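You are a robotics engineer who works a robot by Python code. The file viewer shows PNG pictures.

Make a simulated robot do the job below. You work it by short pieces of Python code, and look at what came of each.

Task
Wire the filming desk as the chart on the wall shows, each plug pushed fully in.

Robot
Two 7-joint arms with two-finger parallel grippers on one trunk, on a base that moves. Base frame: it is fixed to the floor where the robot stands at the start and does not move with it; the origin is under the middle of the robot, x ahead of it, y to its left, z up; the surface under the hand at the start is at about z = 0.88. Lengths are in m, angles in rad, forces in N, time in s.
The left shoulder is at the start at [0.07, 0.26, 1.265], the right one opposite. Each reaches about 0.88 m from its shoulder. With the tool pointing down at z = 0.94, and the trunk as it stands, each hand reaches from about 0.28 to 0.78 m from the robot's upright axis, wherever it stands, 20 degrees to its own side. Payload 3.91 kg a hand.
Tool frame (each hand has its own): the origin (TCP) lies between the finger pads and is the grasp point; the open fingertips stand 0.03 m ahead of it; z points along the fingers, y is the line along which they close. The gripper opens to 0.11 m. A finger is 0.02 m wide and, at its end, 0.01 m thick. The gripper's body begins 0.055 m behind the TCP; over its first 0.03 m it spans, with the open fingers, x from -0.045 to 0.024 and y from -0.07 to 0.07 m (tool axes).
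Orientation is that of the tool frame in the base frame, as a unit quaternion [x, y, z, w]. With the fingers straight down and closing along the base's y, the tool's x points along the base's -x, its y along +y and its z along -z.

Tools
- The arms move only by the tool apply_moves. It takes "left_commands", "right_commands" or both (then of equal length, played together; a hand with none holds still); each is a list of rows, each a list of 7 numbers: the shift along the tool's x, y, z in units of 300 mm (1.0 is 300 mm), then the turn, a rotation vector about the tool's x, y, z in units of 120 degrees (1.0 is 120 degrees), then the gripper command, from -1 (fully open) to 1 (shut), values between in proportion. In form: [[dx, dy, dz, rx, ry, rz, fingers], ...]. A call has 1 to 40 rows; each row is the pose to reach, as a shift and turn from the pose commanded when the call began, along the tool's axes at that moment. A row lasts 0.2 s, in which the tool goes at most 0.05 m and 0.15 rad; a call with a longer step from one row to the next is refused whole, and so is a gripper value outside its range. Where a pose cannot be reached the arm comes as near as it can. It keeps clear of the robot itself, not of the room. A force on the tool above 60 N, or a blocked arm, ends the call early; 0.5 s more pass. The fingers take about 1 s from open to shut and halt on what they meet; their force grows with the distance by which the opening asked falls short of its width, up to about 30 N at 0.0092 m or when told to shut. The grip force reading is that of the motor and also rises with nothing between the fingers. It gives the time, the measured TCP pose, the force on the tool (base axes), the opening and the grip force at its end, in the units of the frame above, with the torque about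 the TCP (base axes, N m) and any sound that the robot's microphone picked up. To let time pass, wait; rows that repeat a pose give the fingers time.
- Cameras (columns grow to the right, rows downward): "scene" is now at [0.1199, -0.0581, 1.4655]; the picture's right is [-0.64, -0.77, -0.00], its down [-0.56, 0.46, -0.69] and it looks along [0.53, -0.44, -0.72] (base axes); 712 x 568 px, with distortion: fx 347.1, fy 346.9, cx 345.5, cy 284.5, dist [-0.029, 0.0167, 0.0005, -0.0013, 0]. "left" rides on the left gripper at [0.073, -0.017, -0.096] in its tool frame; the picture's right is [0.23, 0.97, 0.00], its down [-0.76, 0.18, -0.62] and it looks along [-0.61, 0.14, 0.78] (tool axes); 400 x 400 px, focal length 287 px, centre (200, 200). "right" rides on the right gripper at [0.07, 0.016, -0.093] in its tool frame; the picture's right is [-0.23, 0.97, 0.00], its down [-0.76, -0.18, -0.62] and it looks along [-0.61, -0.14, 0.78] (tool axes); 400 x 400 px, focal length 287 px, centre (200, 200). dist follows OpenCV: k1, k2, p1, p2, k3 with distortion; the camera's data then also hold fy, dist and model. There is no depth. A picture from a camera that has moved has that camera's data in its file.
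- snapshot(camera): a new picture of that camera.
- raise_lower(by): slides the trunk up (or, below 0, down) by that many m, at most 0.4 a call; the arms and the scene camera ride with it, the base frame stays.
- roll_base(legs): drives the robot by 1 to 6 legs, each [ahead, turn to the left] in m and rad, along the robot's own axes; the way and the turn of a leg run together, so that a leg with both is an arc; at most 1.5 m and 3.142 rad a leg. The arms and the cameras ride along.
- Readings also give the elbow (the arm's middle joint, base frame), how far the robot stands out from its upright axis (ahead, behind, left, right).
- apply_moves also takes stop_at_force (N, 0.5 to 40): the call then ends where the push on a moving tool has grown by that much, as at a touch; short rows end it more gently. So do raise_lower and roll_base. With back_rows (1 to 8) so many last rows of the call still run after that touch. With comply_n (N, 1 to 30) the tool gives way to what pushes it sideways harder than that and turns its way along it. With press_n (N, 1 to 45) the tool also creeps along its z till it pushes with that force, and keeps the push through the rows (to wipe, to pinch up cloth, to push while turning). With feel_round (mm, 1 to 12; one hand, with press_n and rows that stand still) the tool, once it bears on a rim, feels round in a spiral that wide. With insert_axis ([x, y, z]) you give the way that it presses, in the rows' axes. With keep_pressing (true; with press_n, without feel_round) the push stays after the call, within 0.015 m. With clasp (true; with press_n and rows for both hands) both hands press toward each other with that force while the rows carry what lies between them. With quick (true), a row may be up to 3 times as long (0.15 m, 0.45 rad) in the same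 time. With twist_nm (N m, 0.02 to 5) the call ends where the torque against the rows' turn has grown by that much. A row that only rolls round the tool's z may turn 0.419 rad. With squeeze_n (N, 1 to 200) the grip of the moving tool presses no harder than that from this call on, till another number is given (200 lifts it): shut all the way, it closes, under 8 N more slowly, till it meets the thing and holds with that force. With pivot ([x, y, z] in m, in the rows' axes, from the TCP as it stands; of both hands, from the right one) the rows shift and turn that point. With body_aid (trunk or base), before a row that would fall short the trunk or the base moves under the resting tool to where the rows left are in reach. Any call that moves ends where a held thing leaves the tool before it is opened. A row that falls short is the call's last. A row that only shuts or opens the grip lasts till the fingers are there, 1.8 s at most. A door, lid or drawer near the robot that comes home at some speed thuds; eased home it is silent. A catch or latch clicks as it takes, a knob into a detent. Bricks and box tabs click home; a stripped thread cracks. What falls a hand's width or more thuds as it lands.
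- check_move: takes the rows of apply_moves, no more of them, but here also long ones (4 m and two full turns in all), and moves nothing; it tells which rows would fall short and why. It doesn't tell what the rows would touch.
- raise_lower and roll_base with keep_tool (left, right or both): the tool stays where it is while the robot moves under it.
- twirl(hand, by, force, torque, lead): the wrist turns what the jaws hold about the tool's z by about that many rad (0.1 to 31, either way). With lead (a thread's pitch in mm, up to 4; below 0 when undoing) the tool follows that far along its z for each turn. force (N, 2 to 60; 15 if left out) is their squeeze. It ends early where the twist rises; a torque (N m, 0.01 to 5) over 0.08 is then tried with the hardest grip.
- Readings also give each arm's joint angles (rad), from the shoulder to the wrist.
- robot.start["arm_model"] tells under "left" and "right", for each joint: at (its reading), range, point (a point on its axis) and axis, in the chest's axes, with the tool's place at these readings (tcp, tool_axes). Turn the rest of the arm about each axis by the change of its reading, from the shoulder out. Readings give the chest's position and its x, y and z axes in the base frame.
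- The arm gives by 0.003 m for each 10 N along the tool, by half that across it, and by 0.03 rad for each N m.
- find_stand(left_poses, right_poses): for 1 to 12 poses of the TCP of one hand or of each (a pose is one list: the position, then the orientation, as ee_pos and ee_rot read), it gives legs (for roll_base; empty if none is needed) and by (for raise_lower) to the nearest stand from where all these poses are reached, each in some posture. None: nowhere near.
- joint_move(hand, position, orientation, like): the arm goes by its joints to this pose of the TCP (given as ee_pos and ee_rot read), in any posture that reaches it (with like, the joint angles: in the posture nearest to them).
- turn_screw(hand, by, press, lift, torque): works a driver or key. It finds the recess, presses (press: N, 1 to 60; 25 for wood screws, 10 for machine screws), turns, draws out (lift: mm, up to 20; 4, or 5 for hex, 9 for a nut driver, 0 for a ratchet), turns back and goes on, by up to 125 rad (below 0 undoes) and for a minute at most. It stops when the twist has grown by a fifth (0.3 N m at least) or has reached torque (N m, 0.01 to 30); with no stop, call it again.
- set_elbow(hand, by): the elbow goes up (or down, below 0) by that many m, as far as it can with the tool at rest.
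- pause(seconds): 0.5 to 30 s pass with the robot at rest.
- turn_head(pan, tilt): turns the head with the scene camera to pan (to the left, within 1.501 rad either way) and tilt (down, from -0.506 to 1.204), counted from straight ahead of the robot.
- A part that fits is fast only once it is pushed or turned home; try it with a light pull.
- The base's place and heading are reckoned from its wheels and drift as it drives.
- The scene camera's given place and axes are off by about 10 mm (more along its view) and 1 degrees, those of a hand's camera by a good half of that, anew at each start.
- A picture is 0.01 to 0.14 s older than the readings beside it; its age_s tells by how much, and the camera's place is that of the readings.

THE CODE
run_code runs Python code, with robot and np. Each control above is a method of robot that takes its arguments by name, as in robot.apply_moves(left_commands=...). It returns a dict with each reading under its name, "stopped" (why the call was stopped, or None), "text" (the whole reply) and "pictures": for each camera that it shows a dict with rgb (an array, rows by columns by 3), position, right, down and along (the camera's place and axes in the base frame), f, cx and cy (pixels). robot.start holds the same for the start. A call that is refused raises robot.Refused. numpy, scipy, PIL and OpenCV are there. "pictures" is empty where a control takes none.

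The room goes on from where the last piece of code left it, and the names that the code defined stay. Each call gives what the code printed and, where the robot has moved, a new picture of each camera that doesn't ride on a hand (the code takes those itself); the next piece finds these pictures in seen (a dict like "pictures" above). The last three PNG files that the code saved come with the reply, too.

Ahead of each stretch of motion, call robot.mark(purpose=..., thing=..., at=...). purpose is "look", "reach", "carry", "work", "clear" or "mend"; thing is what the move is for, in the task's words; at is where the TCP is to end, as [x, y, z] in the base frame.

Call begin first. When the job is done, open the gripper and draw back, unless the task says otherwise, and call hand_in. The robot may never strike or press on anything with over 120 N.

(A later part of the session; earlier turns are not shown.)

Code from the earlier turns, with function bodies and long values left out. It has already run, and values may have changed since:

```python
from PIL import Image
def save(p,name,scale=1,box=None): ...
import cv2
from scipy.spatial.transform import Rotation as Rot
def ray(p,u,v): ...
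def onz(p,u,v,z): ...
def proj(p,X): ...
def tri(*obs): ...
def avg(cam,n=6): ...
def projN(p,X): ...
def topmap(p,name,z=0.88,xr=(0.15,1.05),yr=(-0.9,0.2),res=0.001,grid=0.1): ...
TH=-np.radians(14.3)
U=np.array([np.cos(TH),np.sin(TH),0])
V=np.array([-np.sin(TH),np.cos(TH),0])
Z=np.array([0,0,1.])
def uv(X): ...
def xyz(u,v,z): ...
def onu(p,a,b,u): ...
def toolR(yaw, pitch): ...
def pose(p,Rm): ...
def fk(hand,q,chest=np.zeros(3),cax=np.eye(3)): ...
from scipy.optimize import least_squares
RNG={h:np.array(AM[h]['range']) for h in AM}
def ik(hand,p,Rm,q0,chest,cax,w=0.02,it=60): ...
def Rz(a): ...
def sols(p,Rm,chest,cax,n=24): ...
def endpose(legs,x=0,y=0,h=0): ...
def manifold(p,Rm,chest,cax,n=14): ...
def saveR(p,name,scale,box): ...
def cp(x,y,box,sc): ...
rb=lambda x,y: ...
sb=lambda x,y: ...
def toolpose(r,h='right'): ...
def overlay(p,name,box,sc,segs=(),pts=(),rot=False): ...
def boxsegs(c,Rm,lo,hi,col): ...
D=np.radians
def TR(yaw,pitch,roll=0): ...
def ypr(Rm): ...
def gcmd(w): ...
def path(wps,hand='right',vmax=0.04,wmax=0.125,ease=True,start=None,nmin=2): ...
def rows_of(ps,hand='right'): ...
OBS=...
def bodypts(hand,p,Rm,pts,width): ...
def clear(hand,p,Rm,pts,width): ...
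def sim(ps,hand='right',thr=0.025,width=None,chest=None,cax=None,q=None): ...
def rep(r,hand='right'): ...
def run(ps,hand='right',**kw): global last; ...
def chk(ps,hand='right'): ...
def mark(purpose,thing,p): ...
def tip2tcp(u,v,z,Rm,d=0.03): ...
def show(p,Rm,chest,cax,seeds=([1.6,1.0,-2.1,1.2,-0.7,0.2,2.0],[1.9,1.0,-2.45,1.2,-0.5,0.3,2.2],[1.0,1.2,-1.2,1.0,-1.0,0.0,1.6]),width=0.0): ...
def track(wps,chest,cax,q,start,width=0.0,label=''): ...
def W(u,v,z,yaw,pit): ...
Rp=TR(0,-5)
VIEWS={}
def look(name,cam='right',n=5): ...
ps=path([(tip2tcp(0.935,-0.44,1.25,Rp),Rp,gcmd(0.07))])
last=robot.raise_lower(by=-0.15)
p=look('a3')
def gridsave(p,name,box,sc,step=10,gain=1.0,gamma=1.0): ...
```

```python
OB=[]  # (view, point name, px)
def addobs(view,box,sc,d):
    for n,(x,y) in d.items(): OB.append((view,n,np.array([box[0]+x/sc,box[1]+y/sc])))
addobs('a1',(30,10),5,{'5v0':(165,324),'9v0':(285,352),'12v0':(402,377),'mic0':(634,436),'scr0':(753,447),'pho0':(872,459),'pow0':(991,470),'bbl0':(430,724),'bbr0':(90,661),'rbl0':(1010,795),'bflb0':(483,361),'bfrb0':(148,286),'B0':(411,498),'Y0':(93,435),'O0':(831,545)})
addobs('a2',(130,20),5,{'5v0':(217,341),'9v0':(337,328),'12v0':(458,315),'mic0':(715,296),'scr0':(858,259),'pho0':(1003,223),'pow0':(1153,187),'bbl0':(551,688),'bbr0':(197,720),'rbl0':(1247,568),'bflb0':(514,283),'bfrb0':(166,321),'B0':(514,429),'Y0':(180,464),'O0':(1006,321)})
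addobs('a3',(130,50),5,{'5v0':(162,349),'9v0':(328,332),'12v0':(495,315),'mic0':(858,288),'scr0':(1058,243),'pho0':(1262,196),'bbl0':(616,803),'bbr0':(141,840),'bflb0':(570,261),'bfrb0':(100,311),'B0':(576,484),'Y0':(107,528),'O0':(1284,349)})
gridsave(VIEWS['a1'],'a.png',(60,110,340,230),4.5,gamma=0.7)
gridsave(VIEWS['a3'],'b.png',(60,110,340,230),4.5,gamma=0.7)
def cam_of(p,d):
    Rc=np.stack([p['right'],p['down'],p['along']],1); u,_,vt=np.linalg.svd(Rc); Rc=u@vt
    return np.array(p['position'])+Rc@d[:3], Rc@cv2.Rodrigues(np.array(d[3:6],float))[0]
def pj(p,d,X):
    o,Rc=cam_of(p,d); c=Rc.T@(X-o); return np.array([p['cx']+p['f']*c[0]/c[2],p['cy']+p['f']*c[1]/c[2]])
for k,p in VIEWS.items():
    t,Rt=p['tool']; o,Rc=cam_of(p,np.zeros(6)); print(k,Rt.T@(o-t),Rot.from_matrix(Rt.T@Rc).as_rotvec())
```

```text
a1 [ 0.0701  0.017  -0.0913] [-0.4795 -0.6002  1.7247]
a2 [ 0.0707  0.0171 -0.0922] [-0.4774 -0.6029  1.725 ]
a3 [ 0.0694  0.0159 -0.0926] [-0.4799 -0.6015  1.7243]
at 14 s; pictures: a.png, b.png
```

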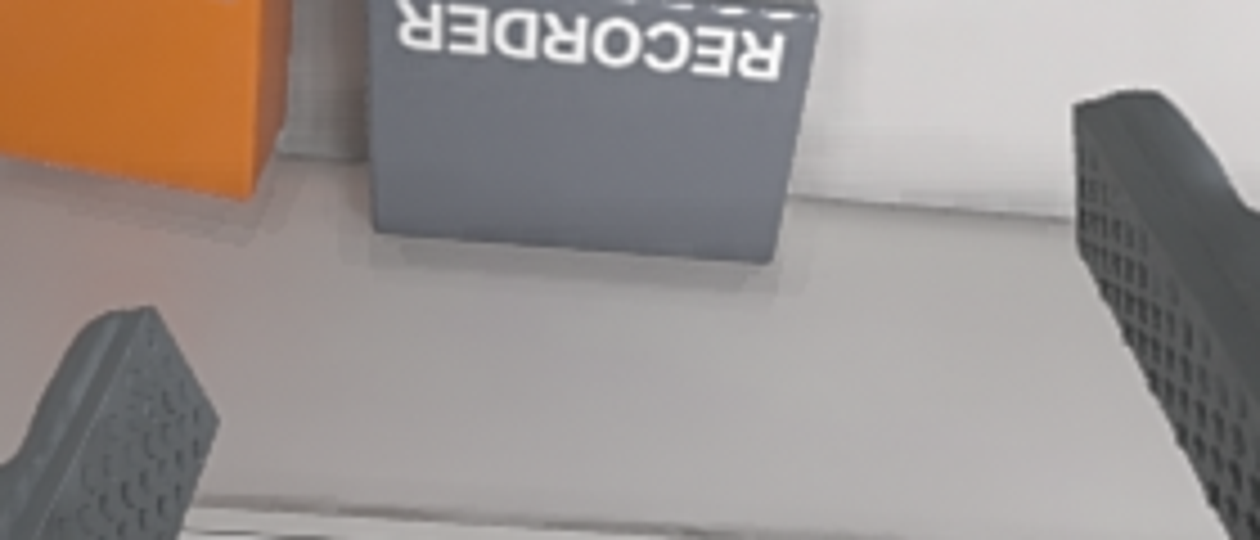

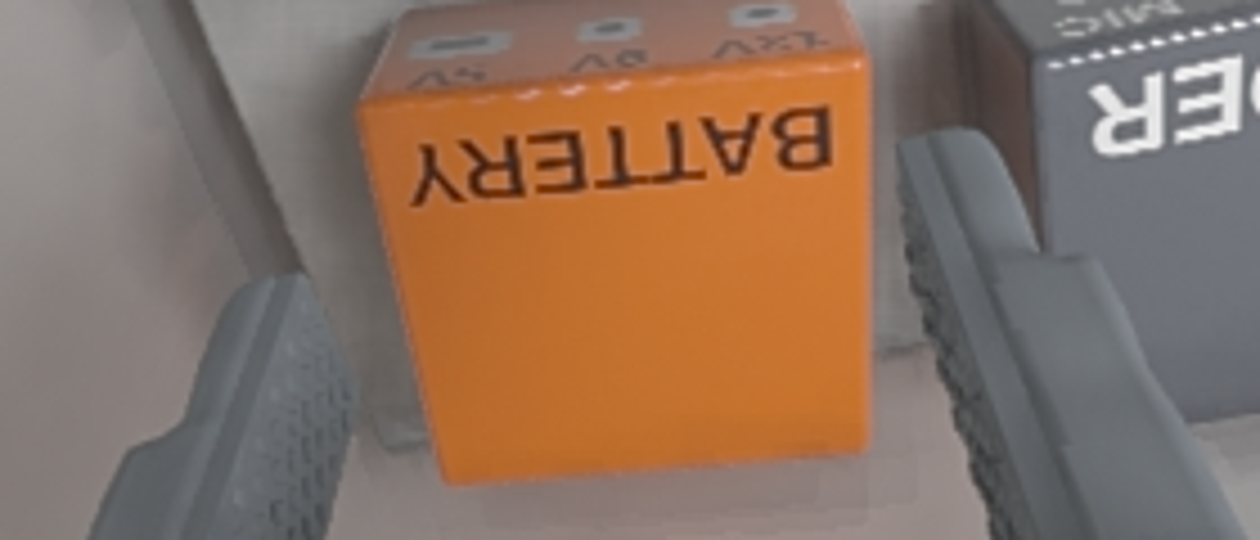

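```python
MT=np.array([0.0702,0.0164,-0.0930]); MR=Rot.from_rotvec([-0.4790,-0.6015,1.7247]).as_matrix()
def tool_from_cam(p):
    o,Rc=cam_of(p,np.zeros(6)); Rt=Rc@MR.T; return o-Rt@MT,Rt
def pj_tool(d,Xt,f=287.3):
    o=MT+MR@d[:3]; Rc=MR@cv2.Rodrigues(np.array(d[3:6],float))[0]; c=Rc.T@(np.array(Xt)-o); return np.array([200+f*c[0]/c[2],200+f*c[1]/c[2]])
FOB=[(0.1098,+1,'n',(60+1073/4.5,110+104/4.5)),(0.1098,+1,'f',(60+1078/4.5,110+250/4.5)),(0.1098,-1,'n',(60+154/4.5,110+306/4.5)),(0.1098,-1,'f',(60+220/4.5,110+421/4.5)),
     (0.0703,+1,'n',(60+897/4.5,110+140/4.5)),(0.0703,-1,'n',(60+305/4.5,110+273/4.5)),(0.0703,-1,'f',(60+360/4.5,110+385/4.5))]
def rayd(p,d,px):
    o,Rc=cam_of(p,d); v=Rc@np.array([(px[0]-p['cx'])/p['f'],(px[1]-p['cy'])/p['f'],1]); return o,v/np.linalg.norm(v)
def trid(obs,d):
    A=np.zeros((3,3));b=np.zeros(3)
    for p,px in obs:
        o,v=rayd(p,d,px);M=np.eye(3)-np.outer(v,v);A+=M;b+=M@o
    return np.linalg.solve(A+1e-9*np.eye(3),b)
DC=np.zeros(6)
def BA(verbose=True,pose_sig=(0.0003,0.0007)):
    global DC,PT,FP
    names=sorted({n for v,n,px in OB if sum(m==n for _,m,_ in OB)>1}); vs=sorted({v for v,n,px in OB})
    X0=[trid([(VIEWS[v],px) for v,m,px in OB if m==n],DC) for n in names]
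    def res(x):
        d=x[:6]; fa,fz,fy=x[6:9]; E=x[9:9+6*len(vs)].reshape(-1,6); X=x[9+6*len(vs):].reshape(-1,3)
        cams={v:cam_of(VIEWS[v],d+E[i]) for i,v in enumerate(vs)}
        r=[d[:3]/0.004,d[3:]/0.008,[(fa-0.009)/0.001,(fz-0.03)/0.001,fy/0.001],(E[:,:3]/pose_sig[0]).ravel(),(E[:,3:]/pose_sig[1]).ravel()]
        for v,n,px in OB:
            if n in names:
                o,Rc=cams[v]; c=Rc.T@(X[names.index(n)]-o); r.append((200+287.3*c[:2]/c[2]-px)/0.4)
        for w,s,k,px in FOB: r.append((pj_tool(d,[fa if k=='n' else -fa,s*(w/2+fy),fz])-np.array(px))/0.6)
        return np.concatenate([np.ravel(a) for a in r])
    x0=np.r_[DC,0.009,0.03,0,np.zeros(6*len(vs)),np.ravel(X0)]
    so=least_squares(res,x0,x_scale=1e-3,loss='soft_l1',f_scale=2)
    DC=so.x[:6]; FP=so.x[6:9]; PT=dict(zip(names,so.x[9+6*len(vs):].reshape(-1,3)))
    cov=np.linalg.inv(so.jac.T@so.jac); sd=np.sqrt(np.diag(cov))
    print('rms',np.sqrt(np.mean(so.fun**2)),'d',DC,'sd',sd[:6],'finger',FP)
    if verbose:
        for i,n in enumerate(names): print(n,uv(PT[n]),sd[9+6*len(vs)+3*i:][:3])
        print(np.round(so.fun[-2*len(FOB):],1))
BA()
```

```text
rms 0.683815530087295 d [ 0.0015 -0.0057 -0.0159 -0.0075  0.0034  0.0126] sd [0.0006 0.0008 0.0019 0.0034 0.0032 0.0024] finger [0.0095 0.0301 0.0006]
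12v0 [ 0.9617 -0.4136  0.9119] [0.0016 0.001  0.0038]
5v0 [ 0.9503 -0.4885  0.9174] [0.0015 0.0014 0.0045]
9v0 [ 0.956  -0.4511  0.915 ] [0.0016 0.0011 0.0041]
B0 [ 0.9883 -0.404   0.9517] [0.0017 0.0009 0.0034]
O0 [ 0.9902 -0.263   0.955 ] [0.0017 0.0011 0.0027]
Y0 [ 0.9762 -0.5051  0.9499] [0.0016 0.0016 0.0041]
bbl0 [ 1.078  -0.4064  0.9466] [0.0022 0.0012 0.0033]
bbr0 [ 1.0617 -0.5258  0.9475] [0.0021 0.0018 0.0039]
bflb0 [ 0.9641 -0.3927  0.8776] [0.0018 0.0011 0.0041]
bfrb0 [ 0.9496 -0.5093  0.8758] [0.0016 0.0018 0.0053]
mic0 [ 0.9741 -0.3342  0.9134] [0.0017 0.001  0.0033]
pho0 [ 0.9731 -0.2498  0.9159] [0.0018 0.0012 0.0029]
pow0 [ 0.9728 -0.2073  0.9169] [0.0021 0.0013 0.0038]
rbl0 [ 1.0868 -0.1843  0.9484] [0.0028 0.0015 0.0038]
scr0 [ 0.9729 -0.2922  0.9165] [0.0017 0.0011 0.0031]
[ 0.3 -0.  -0.1 -1.6 -0.1 -0.4  0.  -0.4 -0.4  1.1 -0.2 -0.4  0.5  2.3]
at 14 s; pictures: none, as the robot has not moved
```

```python
def fix(p):
    q=dict(p); o,Rc=cam_of(p,DC); q['position']=o; q['right'],q['down'],q['along']=Rc.T; q['cx']=p['cx']-0.5; q['cy']=p['cy']-0.5; return q
def obsegs(names=None,col=(0,255,0)):
    B=np.stack([U,V,Z],1); s=[]
    for n,(lo,hi) in OBS.items():
        if n in ('sidewall','backwall','table','tin') or (names and n not in names): continue
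        s+=boxsegs(np.zeros(3),B,lo,hi,col)
    return s
for v,nm in (('a1','a.png'),('a3','c.png')):
    p=dict(fix(VIEWS[v])); p['rgb']=255*(p['rgb']/255)**0.6
    overlay(p,nm,(0,0,400,200),3.2,obsegs(['screen','mic','rail','monbase','micbase']))
```

```text
at 14 s; pictures: a.png, c.png
```

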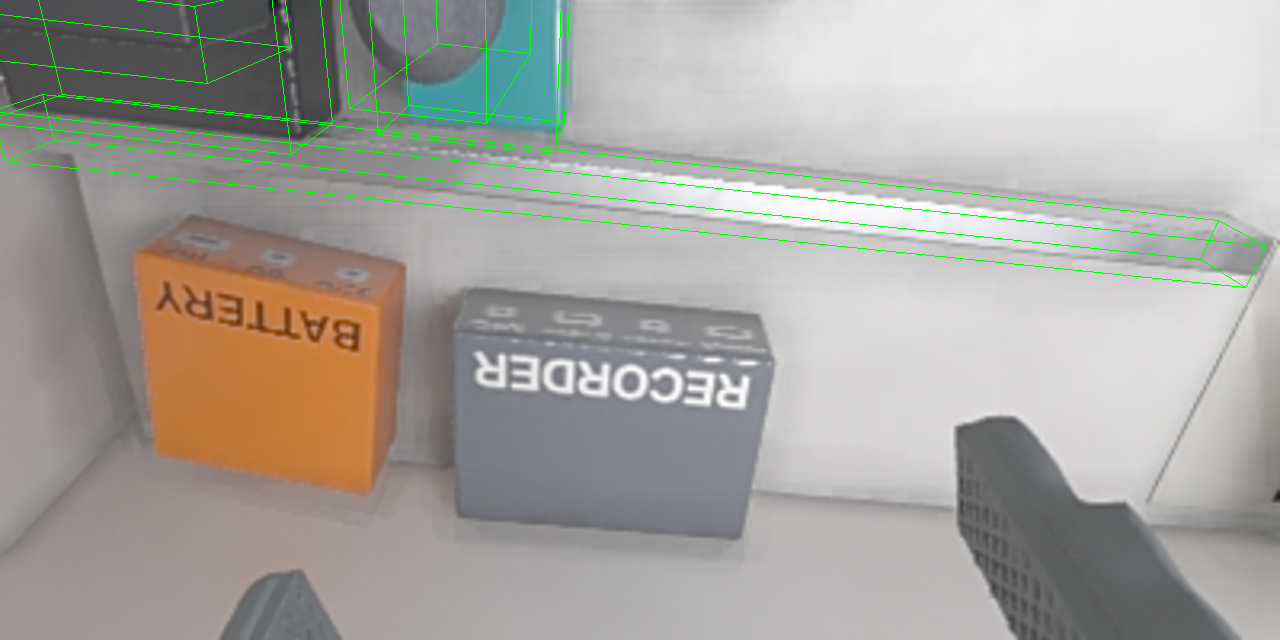

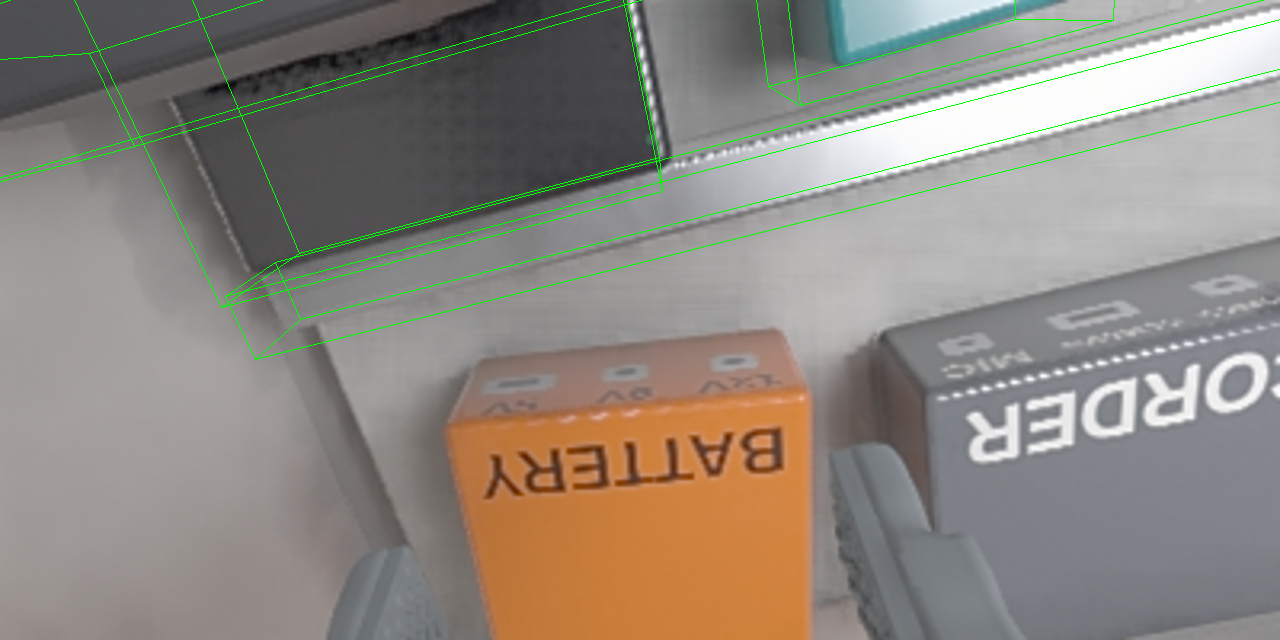

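```python
OBS['screen']=((0.822,-0.555,0.97),(0.843,-0.415,1.068)); OBS['mic']=((0.80,-0.358,0.95),(0.841,-0.316,1.112)); OBS['rail']=((0.894,-0.57,0.88),(0.914,0.06,0.929)); OBS['bat']=((0.95,-0.526,0.88),(1.078,-0.392,0.952))
_bp=bodypts
def bodypts(hand,p,Rm,pts,width):
    o=_bp(hand,p,Rm,pts,width)
    if hand=='right': o['cam']=([p+Rm@np.array([0.087,0.02,-0.112])],0.021)
    return o
Rp=TR(0,-7)
ps=path([(tip2tcp(0.935,-0.458,1.02,Rp),Rp,gcmd(0.01)),(tip2tcp(0.936,-0.46,0.938,Rp),Rp,gcmd(0.0))],vmax=0.03); sim(ps)
mark('reach','battery (ease it back from the rail to make room for the plugs)',ps[-1][0]); run(ps)
p=look('a4'); save(p,'r.png',2.5)
```

```text
sim rows 7 err 0.0001 q [-0.69  2.06 -0.19  1.32 -0.84  0.62  1.98] elbow [ 0.762 -0.382  1.352] {'cam-screen': (0.011, 6), 'fing-rail': (0.016, 6), 'fing-bat': (0.002, 6)}
t 15.7 stop: None | tcp [ 0.9414 -0.4606  0.9671] ypr [-0.3  -6.77 -0.4 ] F [-0.  -0.2 -0.5] w 0.0 gf 23.8 | q [-0.69  2.06 -0.17  1.31 -0.86  0.61  1.98] elbow [ 0.759 -0.381  1.351] chest z 1.237
    ["right joints allow a turn about the tool's z of: [1.222, -5.934]"]
at 16 s; pictures: scene, r.png
```

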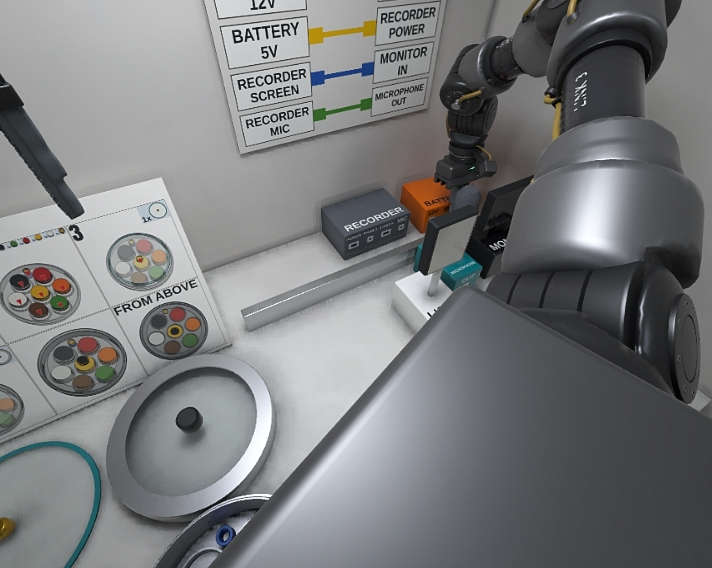

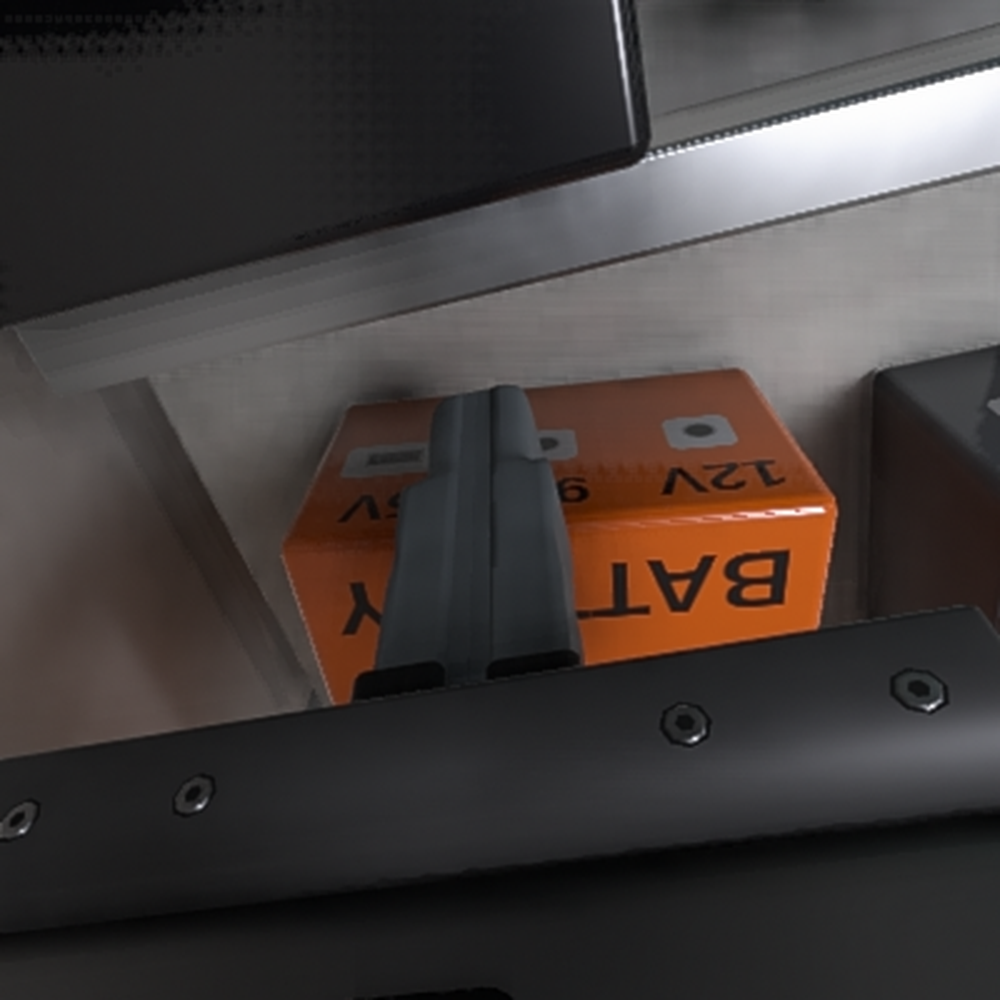

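```python
p,Rm=toolpose(last)
Rq=TR(0,-4)
ps=path([(tip2tcp(0.975,-0.46,0.938,Rq),Rq)],vmax=0.005,ease=False); sim(ps)
mark('work','battery (ease it back from the rail to make room for the plugs)',ps[-1][0])
r=run(ps,stop_at_force=14); print(r['text'][-600:])
p=look('a5'); save(p,'r.png',2.5)
```

```text
sim rows 8 err 0.0001 q [-0.81  2.09 -0.09  1.2  -0.8   0.67  1.99] elbow [ 0.78  -0.371  1.341] {'cam-screen': (0.014, 0), 'fing-rail': (0.021, 0), 'fing-bat': (-0.015, 5)}
t 17.1 stop: stopped in row 5 (right hand): the force on the tool changed by as much as was asked; the commanded pose now lies on the row's line, as far along as the tool got | tcp [ 0.9464 -0.4594  0.9658] ypr [-0.42 -6.1  -0.21] F [-0.2 -0.4  0.6] w 0.0 gf 23.2 | q [-0.71  2.06 -0.15  1.3  -0.86  0.61  1.98] elbow [ 0.766 -0.38   1.346] chest z 1.237
    ["right joints allow a turn about the tool's z of: [1.222, -5.934]", "stopped in row 5 (right hand): the force on the tool changed by as much as was asked; the commanded pose now lies on the row's line, as far along as the tool got"]
056, -0.152, 1.3, -0.855, 0.613, 1.984]
right_elbow: [0.6487, -0.5572, 1.3455]
right joints allow a turn about the tool's z of: [1.222, -5.934]
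trunk travel left (down, up): [-0.747, 0.193]
robot x, y, heading: [0.3906, 0.0181, 0.085]
stands out: [0.434, 0.284, 0.323, 0.794]
chest position: [0.3903, 0.0177, 1.237]
chest axes: [[0.9964, 0.0852, 0.0004], [-0.0852, 0.9964, 0.0001], [-0.0004, -0.0001, 1.0]]
head pan, tilt: [-0.848, 0.848]
stopped in row 5 (right hand): the force on the tool changed by as much as was asked; the commanded pose now lies on the row's line, as far along as the tool got
at 17 s; pictures: scene, r.png
```

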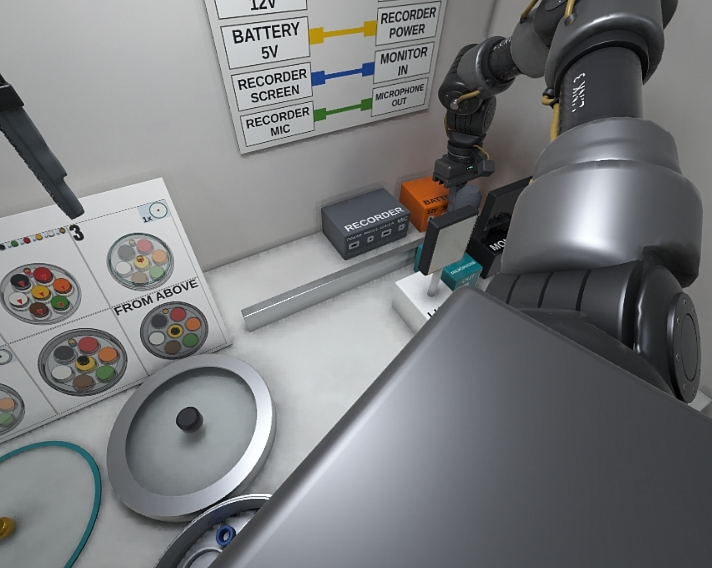

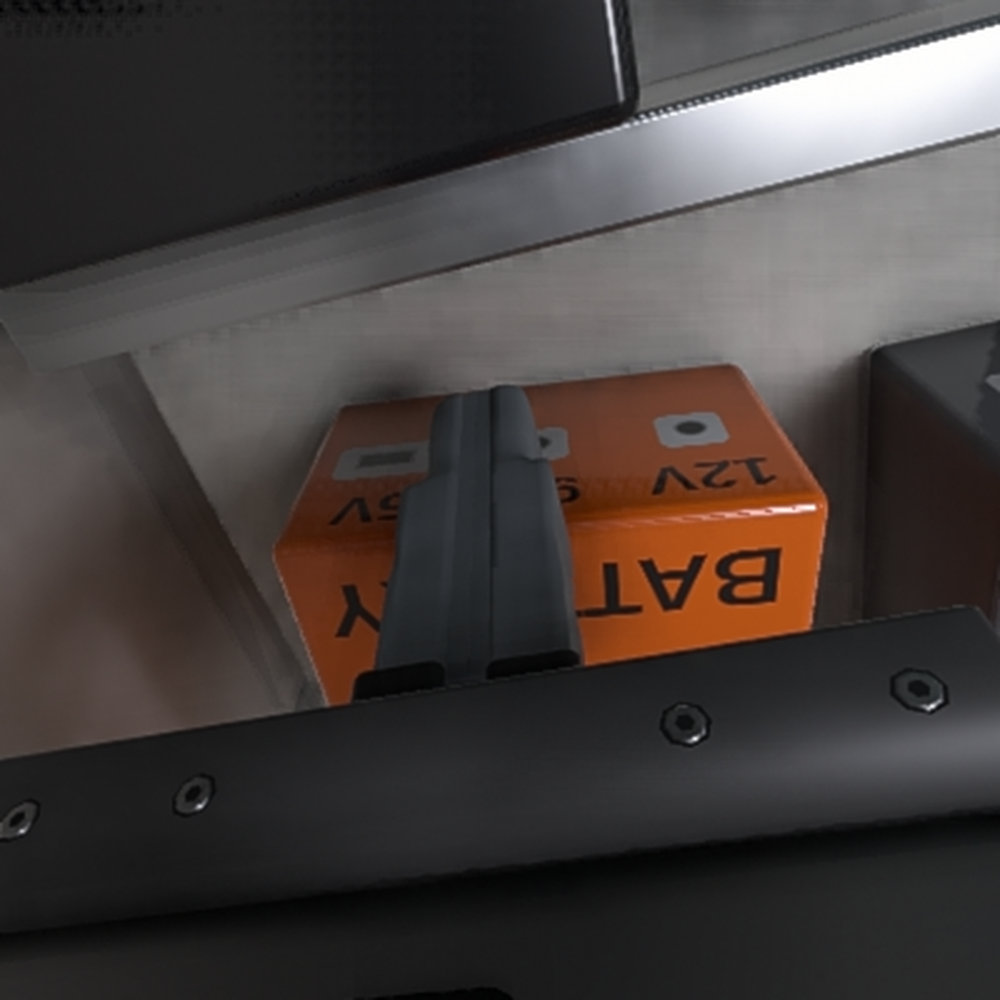

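```python
gridsave(VIEWS['a4'],'a.png',(100,120,400,260),4.5,gamma=0.7)
gridsave(VIEWS['a5'],'b.png',(100,120,400,260),4.5,gamma=0.7)
def onzd(p,px,z):
    o,v=rayd(p,DC,px); return o+v*(z-o[2])/v[2]
def onud(p,px,u):
    o,v=rayd(p,DC,px); return o+v*(u-o@U)/(v@U)
for v,a,b,c in (('a4',(698,430),(741,368),(880,370)),('a5',(689,427),(735,364),(876,349))):
    print(uv(onzd(VIEWS[v],np.array(a)/2.5,0.913)),uv(onzd(VIEWS[v],np.array(b)/2.5,0.878)),uv(onzd(VIEWS[v],np.array(c)/2.5,0.878)), uv(tool_from_cam(VIEWS[v])[0]))
print(robot.snapshot(camera='right').keys())
```

```text
[ 0.9621 -0.4131  0.913 ] [ 0.9642 -0.3936  0.878 ] [ 0.9741 -0.3547  0.878 ] [ 0.942  -0.4605  0.9657]
[ 0.9668 -0.4127  0.913 ] [ 0.9689 -0.3926  0.878 ] [ 0.9737 -0.3531  0.878 ] [ 0.947  -0.4583  0.9663]
dict_keys(['stopped', 'text', 'taken', 'pictures'])
at 17 s; pictures: a.png, b.png
```

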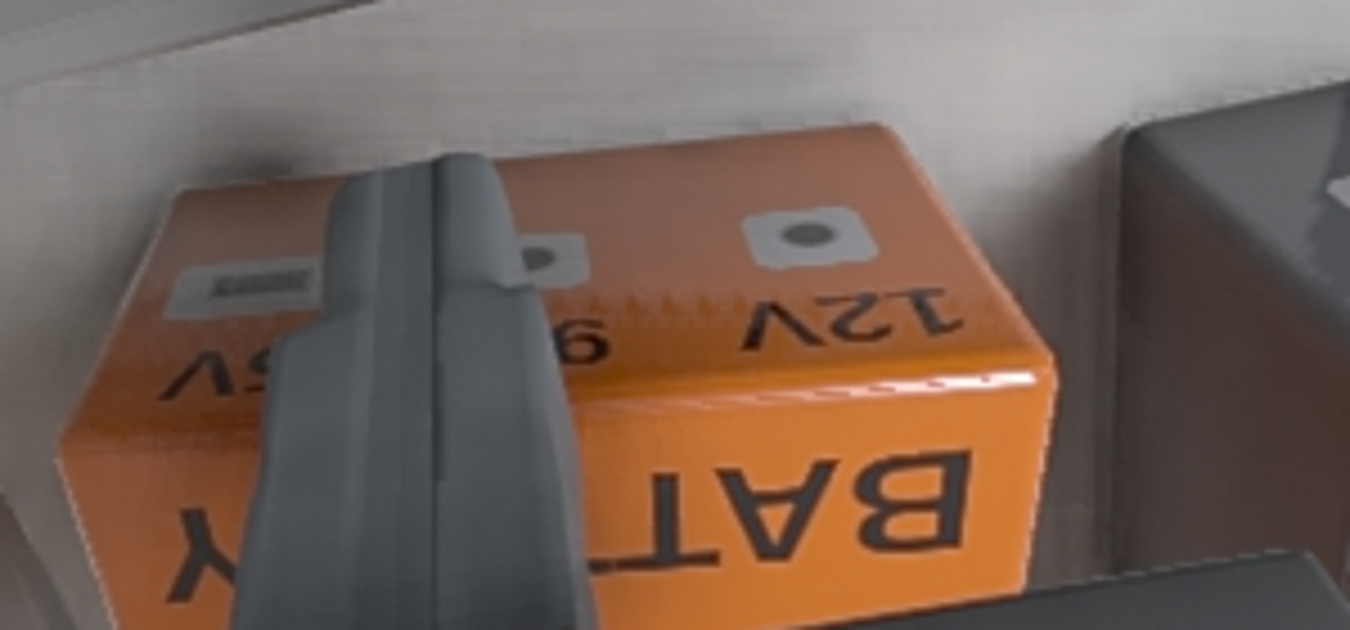

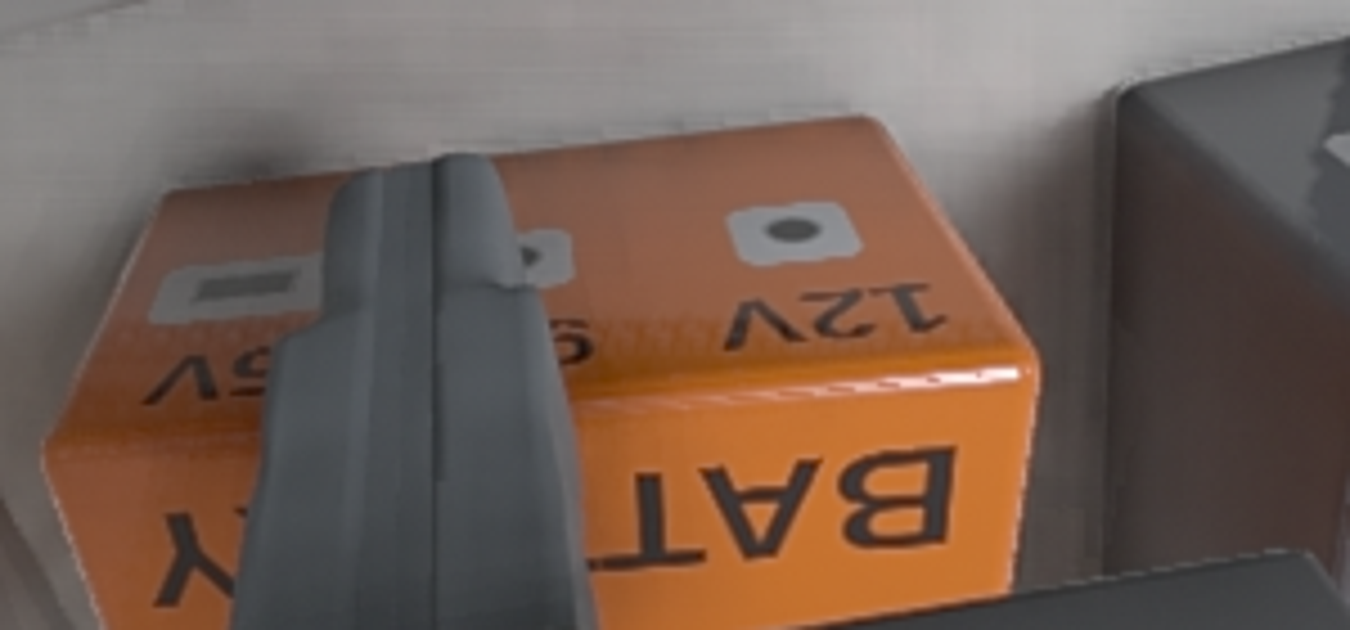

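```python
gridsave(VIEWS['a1'],'a.png',(0,60,120,220),6,gamma=0.8,gain=1.3)
gridsave(VIEWS['a2'],'b.png',(80,100,240,260),6,gamma=0.8,gain=1.3)
gridsave(VIEWS['a1'],'c.png',(60,140,340,300),4.5,gamma=0.8,gain=1.0)
```

```text
at 17 s; pictures: a.png, b.png, c.png
```

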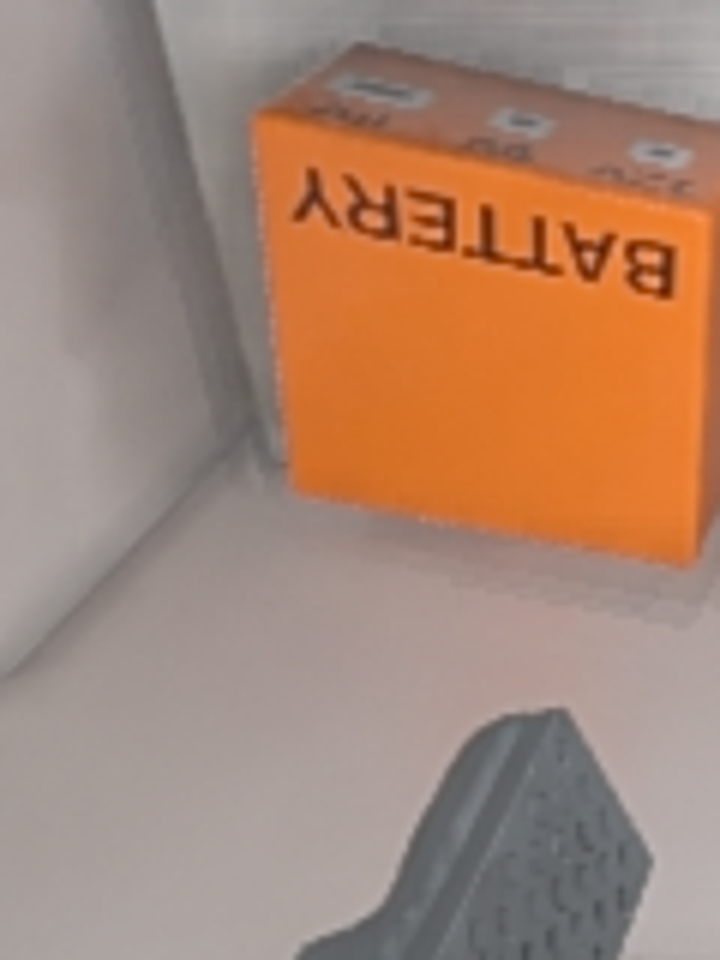

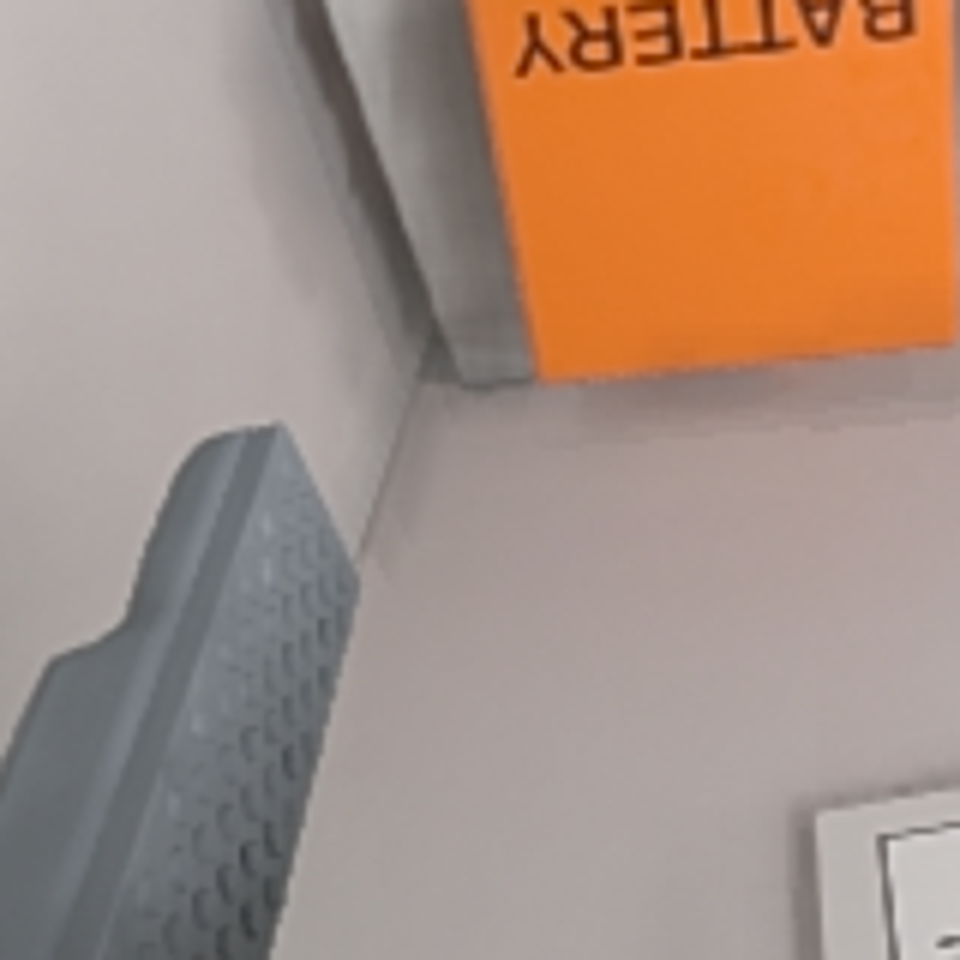

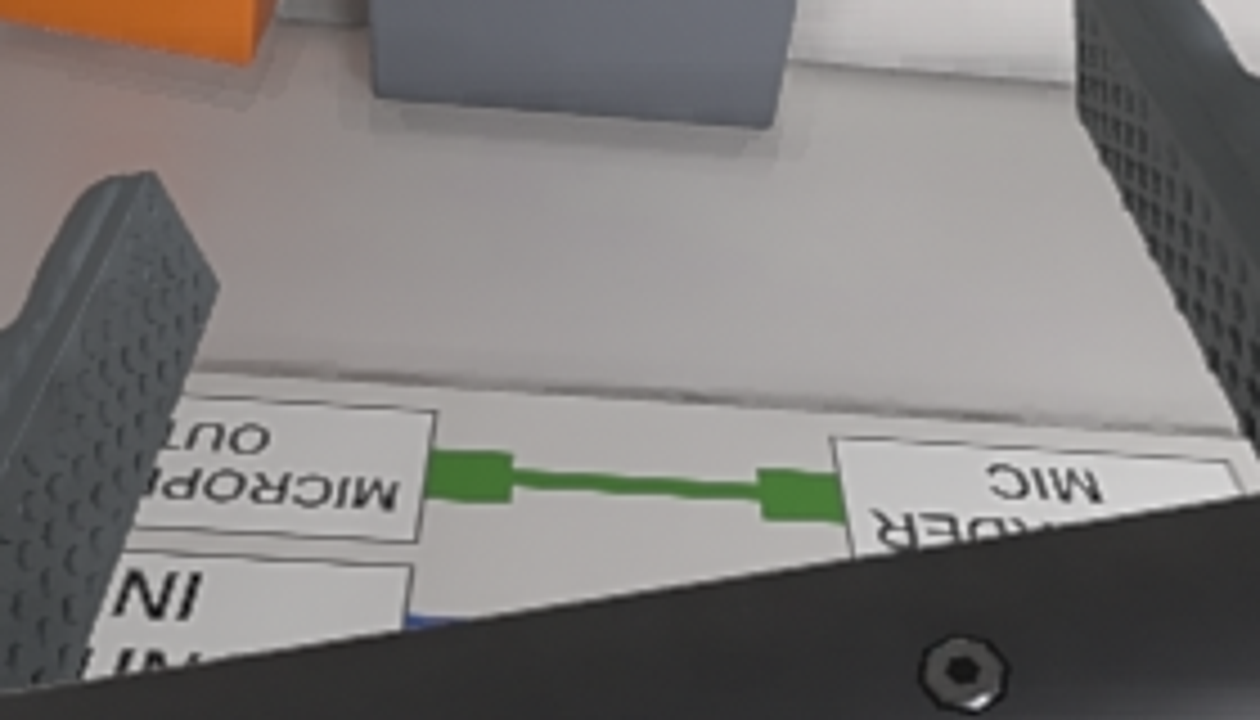

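```python
def plane(p,a,b):
    o,v1=rayd(p,DC,a);o,v2=rayd(p,DC,b);n=np.cross(v1,v2);n/=np.linalg.norm(n);return n,n@o
n1,d1=plane(VIEWS['a1'],(250/6,60+425/6),(5/6,60+675/6)); n2,d2=plane(VIEWS['a2'],(80+432/6,100+345/6),(80+358/6,100+568/6))
for z in (0.9,1.0): print('corner',uv(np.linalg.solve(np.array([n1,n2,Z]),np.array([d1,d2,z]))))
print('table corner',uv(onzd(VIEWS['a2'],(80+462/6,100+388/6),0.878)),uv(onzd(VIEWS['a1'],(60+800/4.5,140+62/4.5),0.878)),uv(onzd(VIEWS['a1'],(60+320/4.5,140+22/4.5),0.878)))
# box line of MICROPHONE OUT: a1 line and a2 corner
n1,d1=plane(VIEWS['a1'],(60+185/4.5,140+394/4.5),(60+435/4.5,140+411/4.5))
o,v=rayd(VIEWS['a2'],DC,(80+880/6,100+837/6)); print('chart',uv(o+v*(d1-n1@o)/(n1@v)))
for v,px in (('a4',(100+260/4.5,120+284/4.5)),('a5',(100+245/4.5,120+286/4.5))): print('5v',uv(onzd(VIEWS[v],px,0.913)))
for v,px in (('a4',(500,276)),('a5',(500,236)),('a3',(600,150))): print('rail back',uv(onzd(VIEWS[v],np.array(px)/2.5,0.926)))
```

```text
corner [ 1.0965 -0.5889  0.9   ]
corner [ 1.0942 -0.5874  1.    ]
table corner [ 1.0891 -0.5671  0.878 ] [ 1.0922 -0.1632  0.878 ] [ 1.0918 -0.3903  0.878 ]
chart [ 1.0889 -0.4451  1.1281]
5v [ 0.952  -0.4906  0.913 ]
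5v [ 0.9578 -0.4907  0.913 ]
rail back [ 0.9096 -0.4513  0.926 ]
rail back [ 0.9074 -0.4471  0.926 ]
rail back [ 0.9087 -0.3941  0.926 ]
at 17 s; pictures: none, as the robot has not moved
```

```python
OBS['backwall']=((1.092,-1,0),(1.3,1,3)); OBS['sidewall']=((0,-0.7,0),(1.3,-0.585,3)); OBS['rail']=((0.889,-0.57,0.88),(0.910,0.06,0.928))
Rq=TR(0,-2)
ps=path([(tip2tcp(0.972,-0.462,0.932,Rq),Rq)],vmax=0.004,ease=False); sim(ps)
mark('work','battery (ease it back from the rail to make room for the plugs)',ps[-1][0])
r=run(ps,stop_at_force=26)
p=look('a6'); gridsave(p,'r.png',(100,80,400,280),4.5,gamma=0.7)
```

```text
sim rows 7 err 0.0001 q [-0.76  2.05 -0.1   1.24 -0.79  0.6   1.99] elbow [ 0.769 -0.382  1.339] {'cam-screen': (0.015, 0), 'fing-bat': (-0.02, 6)}
t 18.9 stop: None | tcp [ 0.9636 -0.4644  0.9653] ypr [ 0.04 -2.35  0.28] F [-19.5  -0.9   5.1] w 0.0 gf 22.9 | q [-0.74  2.04 -0.11  1.26 -0.81  0.6   1.98] elbow [ 0.766 -0.386  1.341] chest z 1.2377
    ["right joints allow a turn about the tool's z of: [1.222, -5.934]"]
at 19 s; pictures: scene, r.png
```

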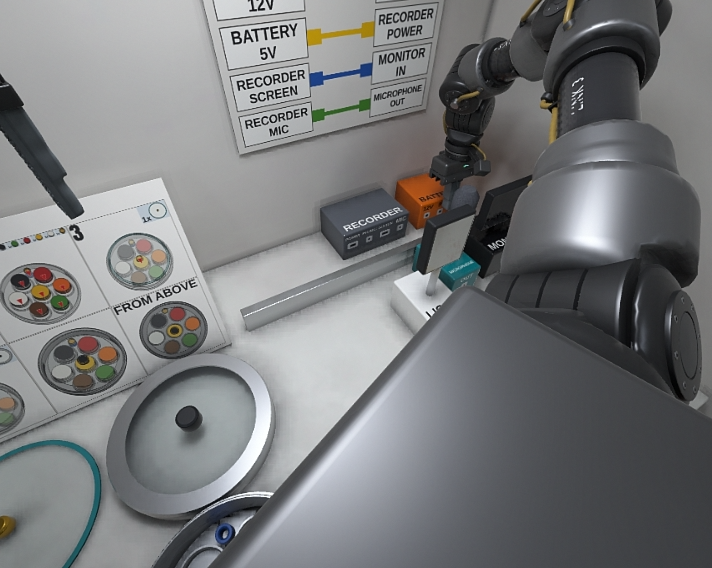

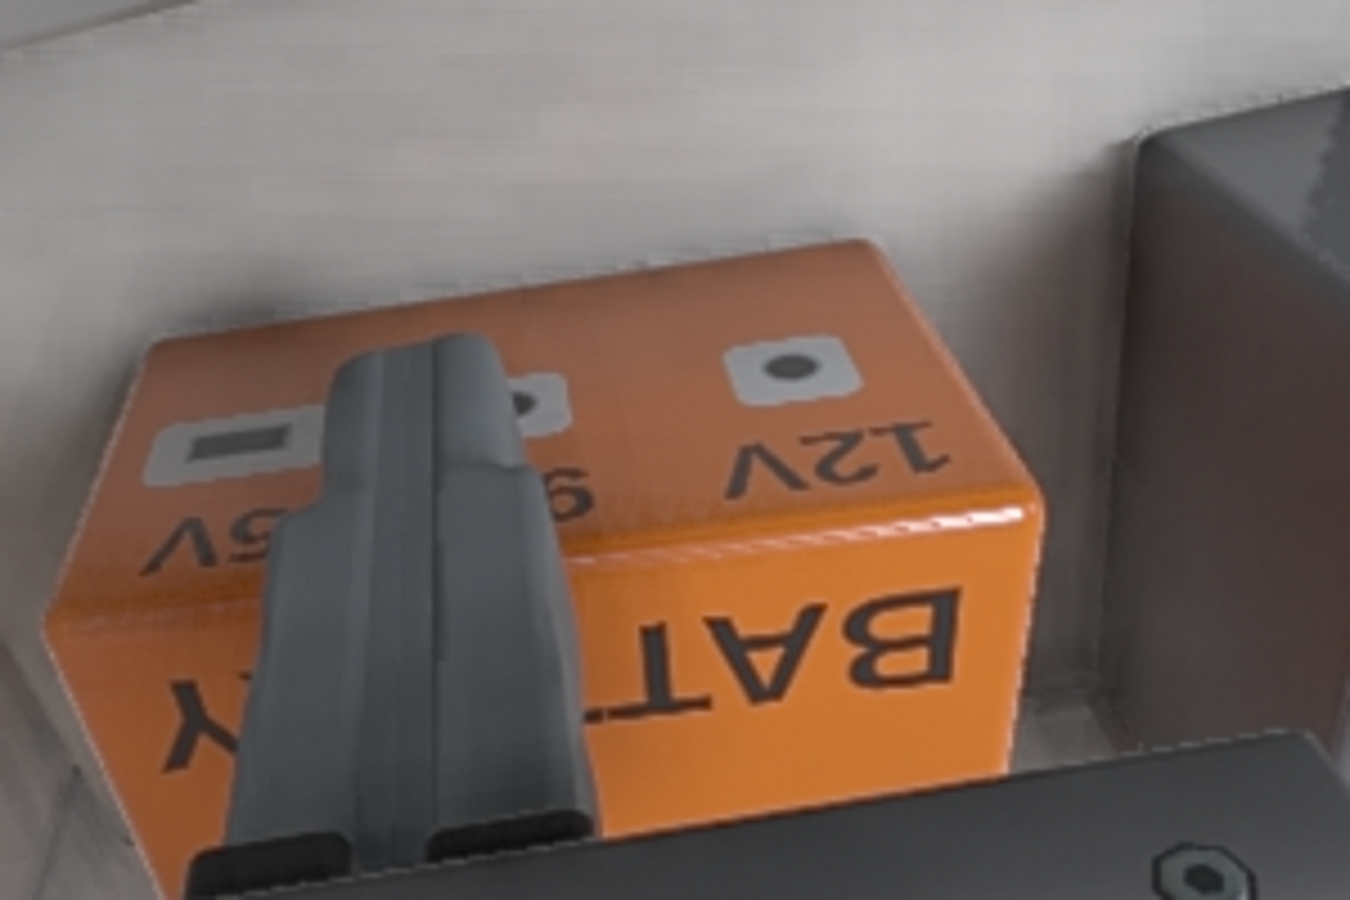

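```python
v='a6'; c=lambda x,y:(100+x/4.5,80+y/4.5)
for n,px,z in (('5v',c(238,443),0.913),('12v',c(791,367),0.913),('flb',c(873,238),0.878),('frb',c(150,342),0.878),('rec',c(1140,137),0.878)): print(n,uv(onzd(VIEWS[v],px,z)))
```

```text
5v [ 0.9729 -0.4942  0.913 ]
12v [ 0.9793 -0.4158  0.913 ]
flb [ 0.9805 -0.3955  0.878 ]
frb [ 0.9706 -0.5135  0.878 ]
rec [ 0.9736 -0.3555  0.878 ]
at 19 s; pictures: none, as the robot has not moved
```

```python
OBS['bat']=((0.97,-0.526,0.88),(1.094,-0.394,0.952))
ps=path([W(0.95,-0.458,0.95,0,-3)+(1,),W(0.948,-0.41,1.0,0,-2)+(gcmd(0.02),),W(0.935,-0.25,0.99,0,3)+(gcmd(0.06),)],vmax=0.04); q=sim(ps)
e=(ps[-1][0],ps[-1][1])
ps2=path([W(0.90,-0.07,1.0,60,0)],start=e); q=sim(ps2,q=q,width=0.06)
ch=np.array(last['chest position'])-0.28*np.array(last['chest axes'][0])
e=(ps2[-1][0]-0.28*np.array(last['chest axes'][0]),ps2[-1][1]); print(uv(e[0]))
ps3=path([W(0.65,-0.155,0.885,80,0)],start=e); q=sim(ps3,q=q,chest=ch,width=0.04)
```

```text
sim rows 8 err 0.0001 q [-0.52  2.15  0.11  1.97 -0.92  0.24  2.59] elbow [ 0.747 -0.365  1.405] {'cam-mic': (0.01, 4), 'cam-screen': (0.019, 0), 'fing-bat': (0.01, 0)}
sim rows 10 err 0.0002 q [-0.75  2.52  0.41  2.16 -0.75  0.25  2.11] elbow [ 0.811 -0.23   1.451] {'cam-lightpanel': (0.022, 3)}
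[ 0.6354 -0.1615  1.0291]
sim rows 4 err 0.0001 q [-1.08  2.55  0.43  2.02 -0.65  0.05  1.72] elbow [ 0.602 -0.294  1.365] {'body-lightbase': (0.023, 3), 'fing-table': (0.006, 3)}
at 19 s; pictures: none, as the robot has not moved
```

```python
ps=path([W(0.952,-0.458,0.955,0,-3)+(1,),W(0.952,-0.41,1.01,0,-3)+(gcmd(0.02),),W(0.94,-0.25,1.0,0,2)+(gcmd(0.07),)],vmax=0.04); q=sim(ps)
mark('clear','battery',ps[-1][0]); run(ps)
p=look('a7'); gridsave(p,'a.png',(0,60,400,290),3.5,gamma=0.7)
ps=path([W(0.90,-0.07,1.0,60,0)+(gcmd(0.06),)]); sim(ps)
mark('reach','yellow cable plug',tip2tcp(0.635,-0.16,1.0,TR(60,0))); run(ps)
p=look('a8'); gridsave(p,'b.png',(0,0,400,400),2.5)
last=robot.roll_base(legs=[[-0.28,0.0]]); rep(last); print(last['robot x, y, heading'])
p=look('b1'); gridsave(p,'c.png',(0,0,400,400),2.5)
```

```text
sim rows 8 err 0.0001 q [-0.52  2.17  0.12  1.94 -0.93  0.29  2.58] elbow [ 0.749 -0.359  1.411] {'cam-mic': (0.024, 4), 'cam-screen': (0.023, 0), 'fing-bat': (0.008, 0)}
t 21.2 stop: None | tcp [ 0.9457 -0.2489  1.0287] ypr [0.05 2.53 0.09] F [-0.5  0.1  1.2] w 0.07 gf 0.1 | q [-0.52  2.18  0.12  1.94 -0.92  0.29  2.58] elbow [ 0.754 -0.358  1.413] chest z 1.2364
    ["right joints allow a turn about the tool's z of: [0.349, -5.585]"]
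sim rows 10 err 0.0003 q [-0.73  2.52  0.41  2.17 -0.75  0.25  2.12] elbow [ 0.813 -0.231  1.452] {}
t 23.9 stop: None | tcp [ 0.8999 -0.069   1.0284] ypr [60.2   0.27 -0.24] F [-0.1 -0.3 -0.5] w 0.0613 gf 0.1 | q [-0.81  2.43  0.58  2.18 -0.92  0.22  2.11] elbow [ 0.82  -0.255  1.425] chest z 1.2372
    ["right joints allow a turn about the tool's z of: [0.873, -5.061]"]
t 26.5 stop: None | tcp [ 0.6268 -0.1678  1.027 ] ypr [59.43  0.23 -0.34] F [ 0.2 -0.  -0.1] w 0.0613 gf 0.1 | q [-0.81  2.43  0.58  2.17 -0.92  0.22  2.11] elbow [ 0.546 -0.351  1.424] chest z 1.2372
[0.1101, -0.0007, 0.068]
at 26 s; pictures: scene, a.png, b.png, c.png
```

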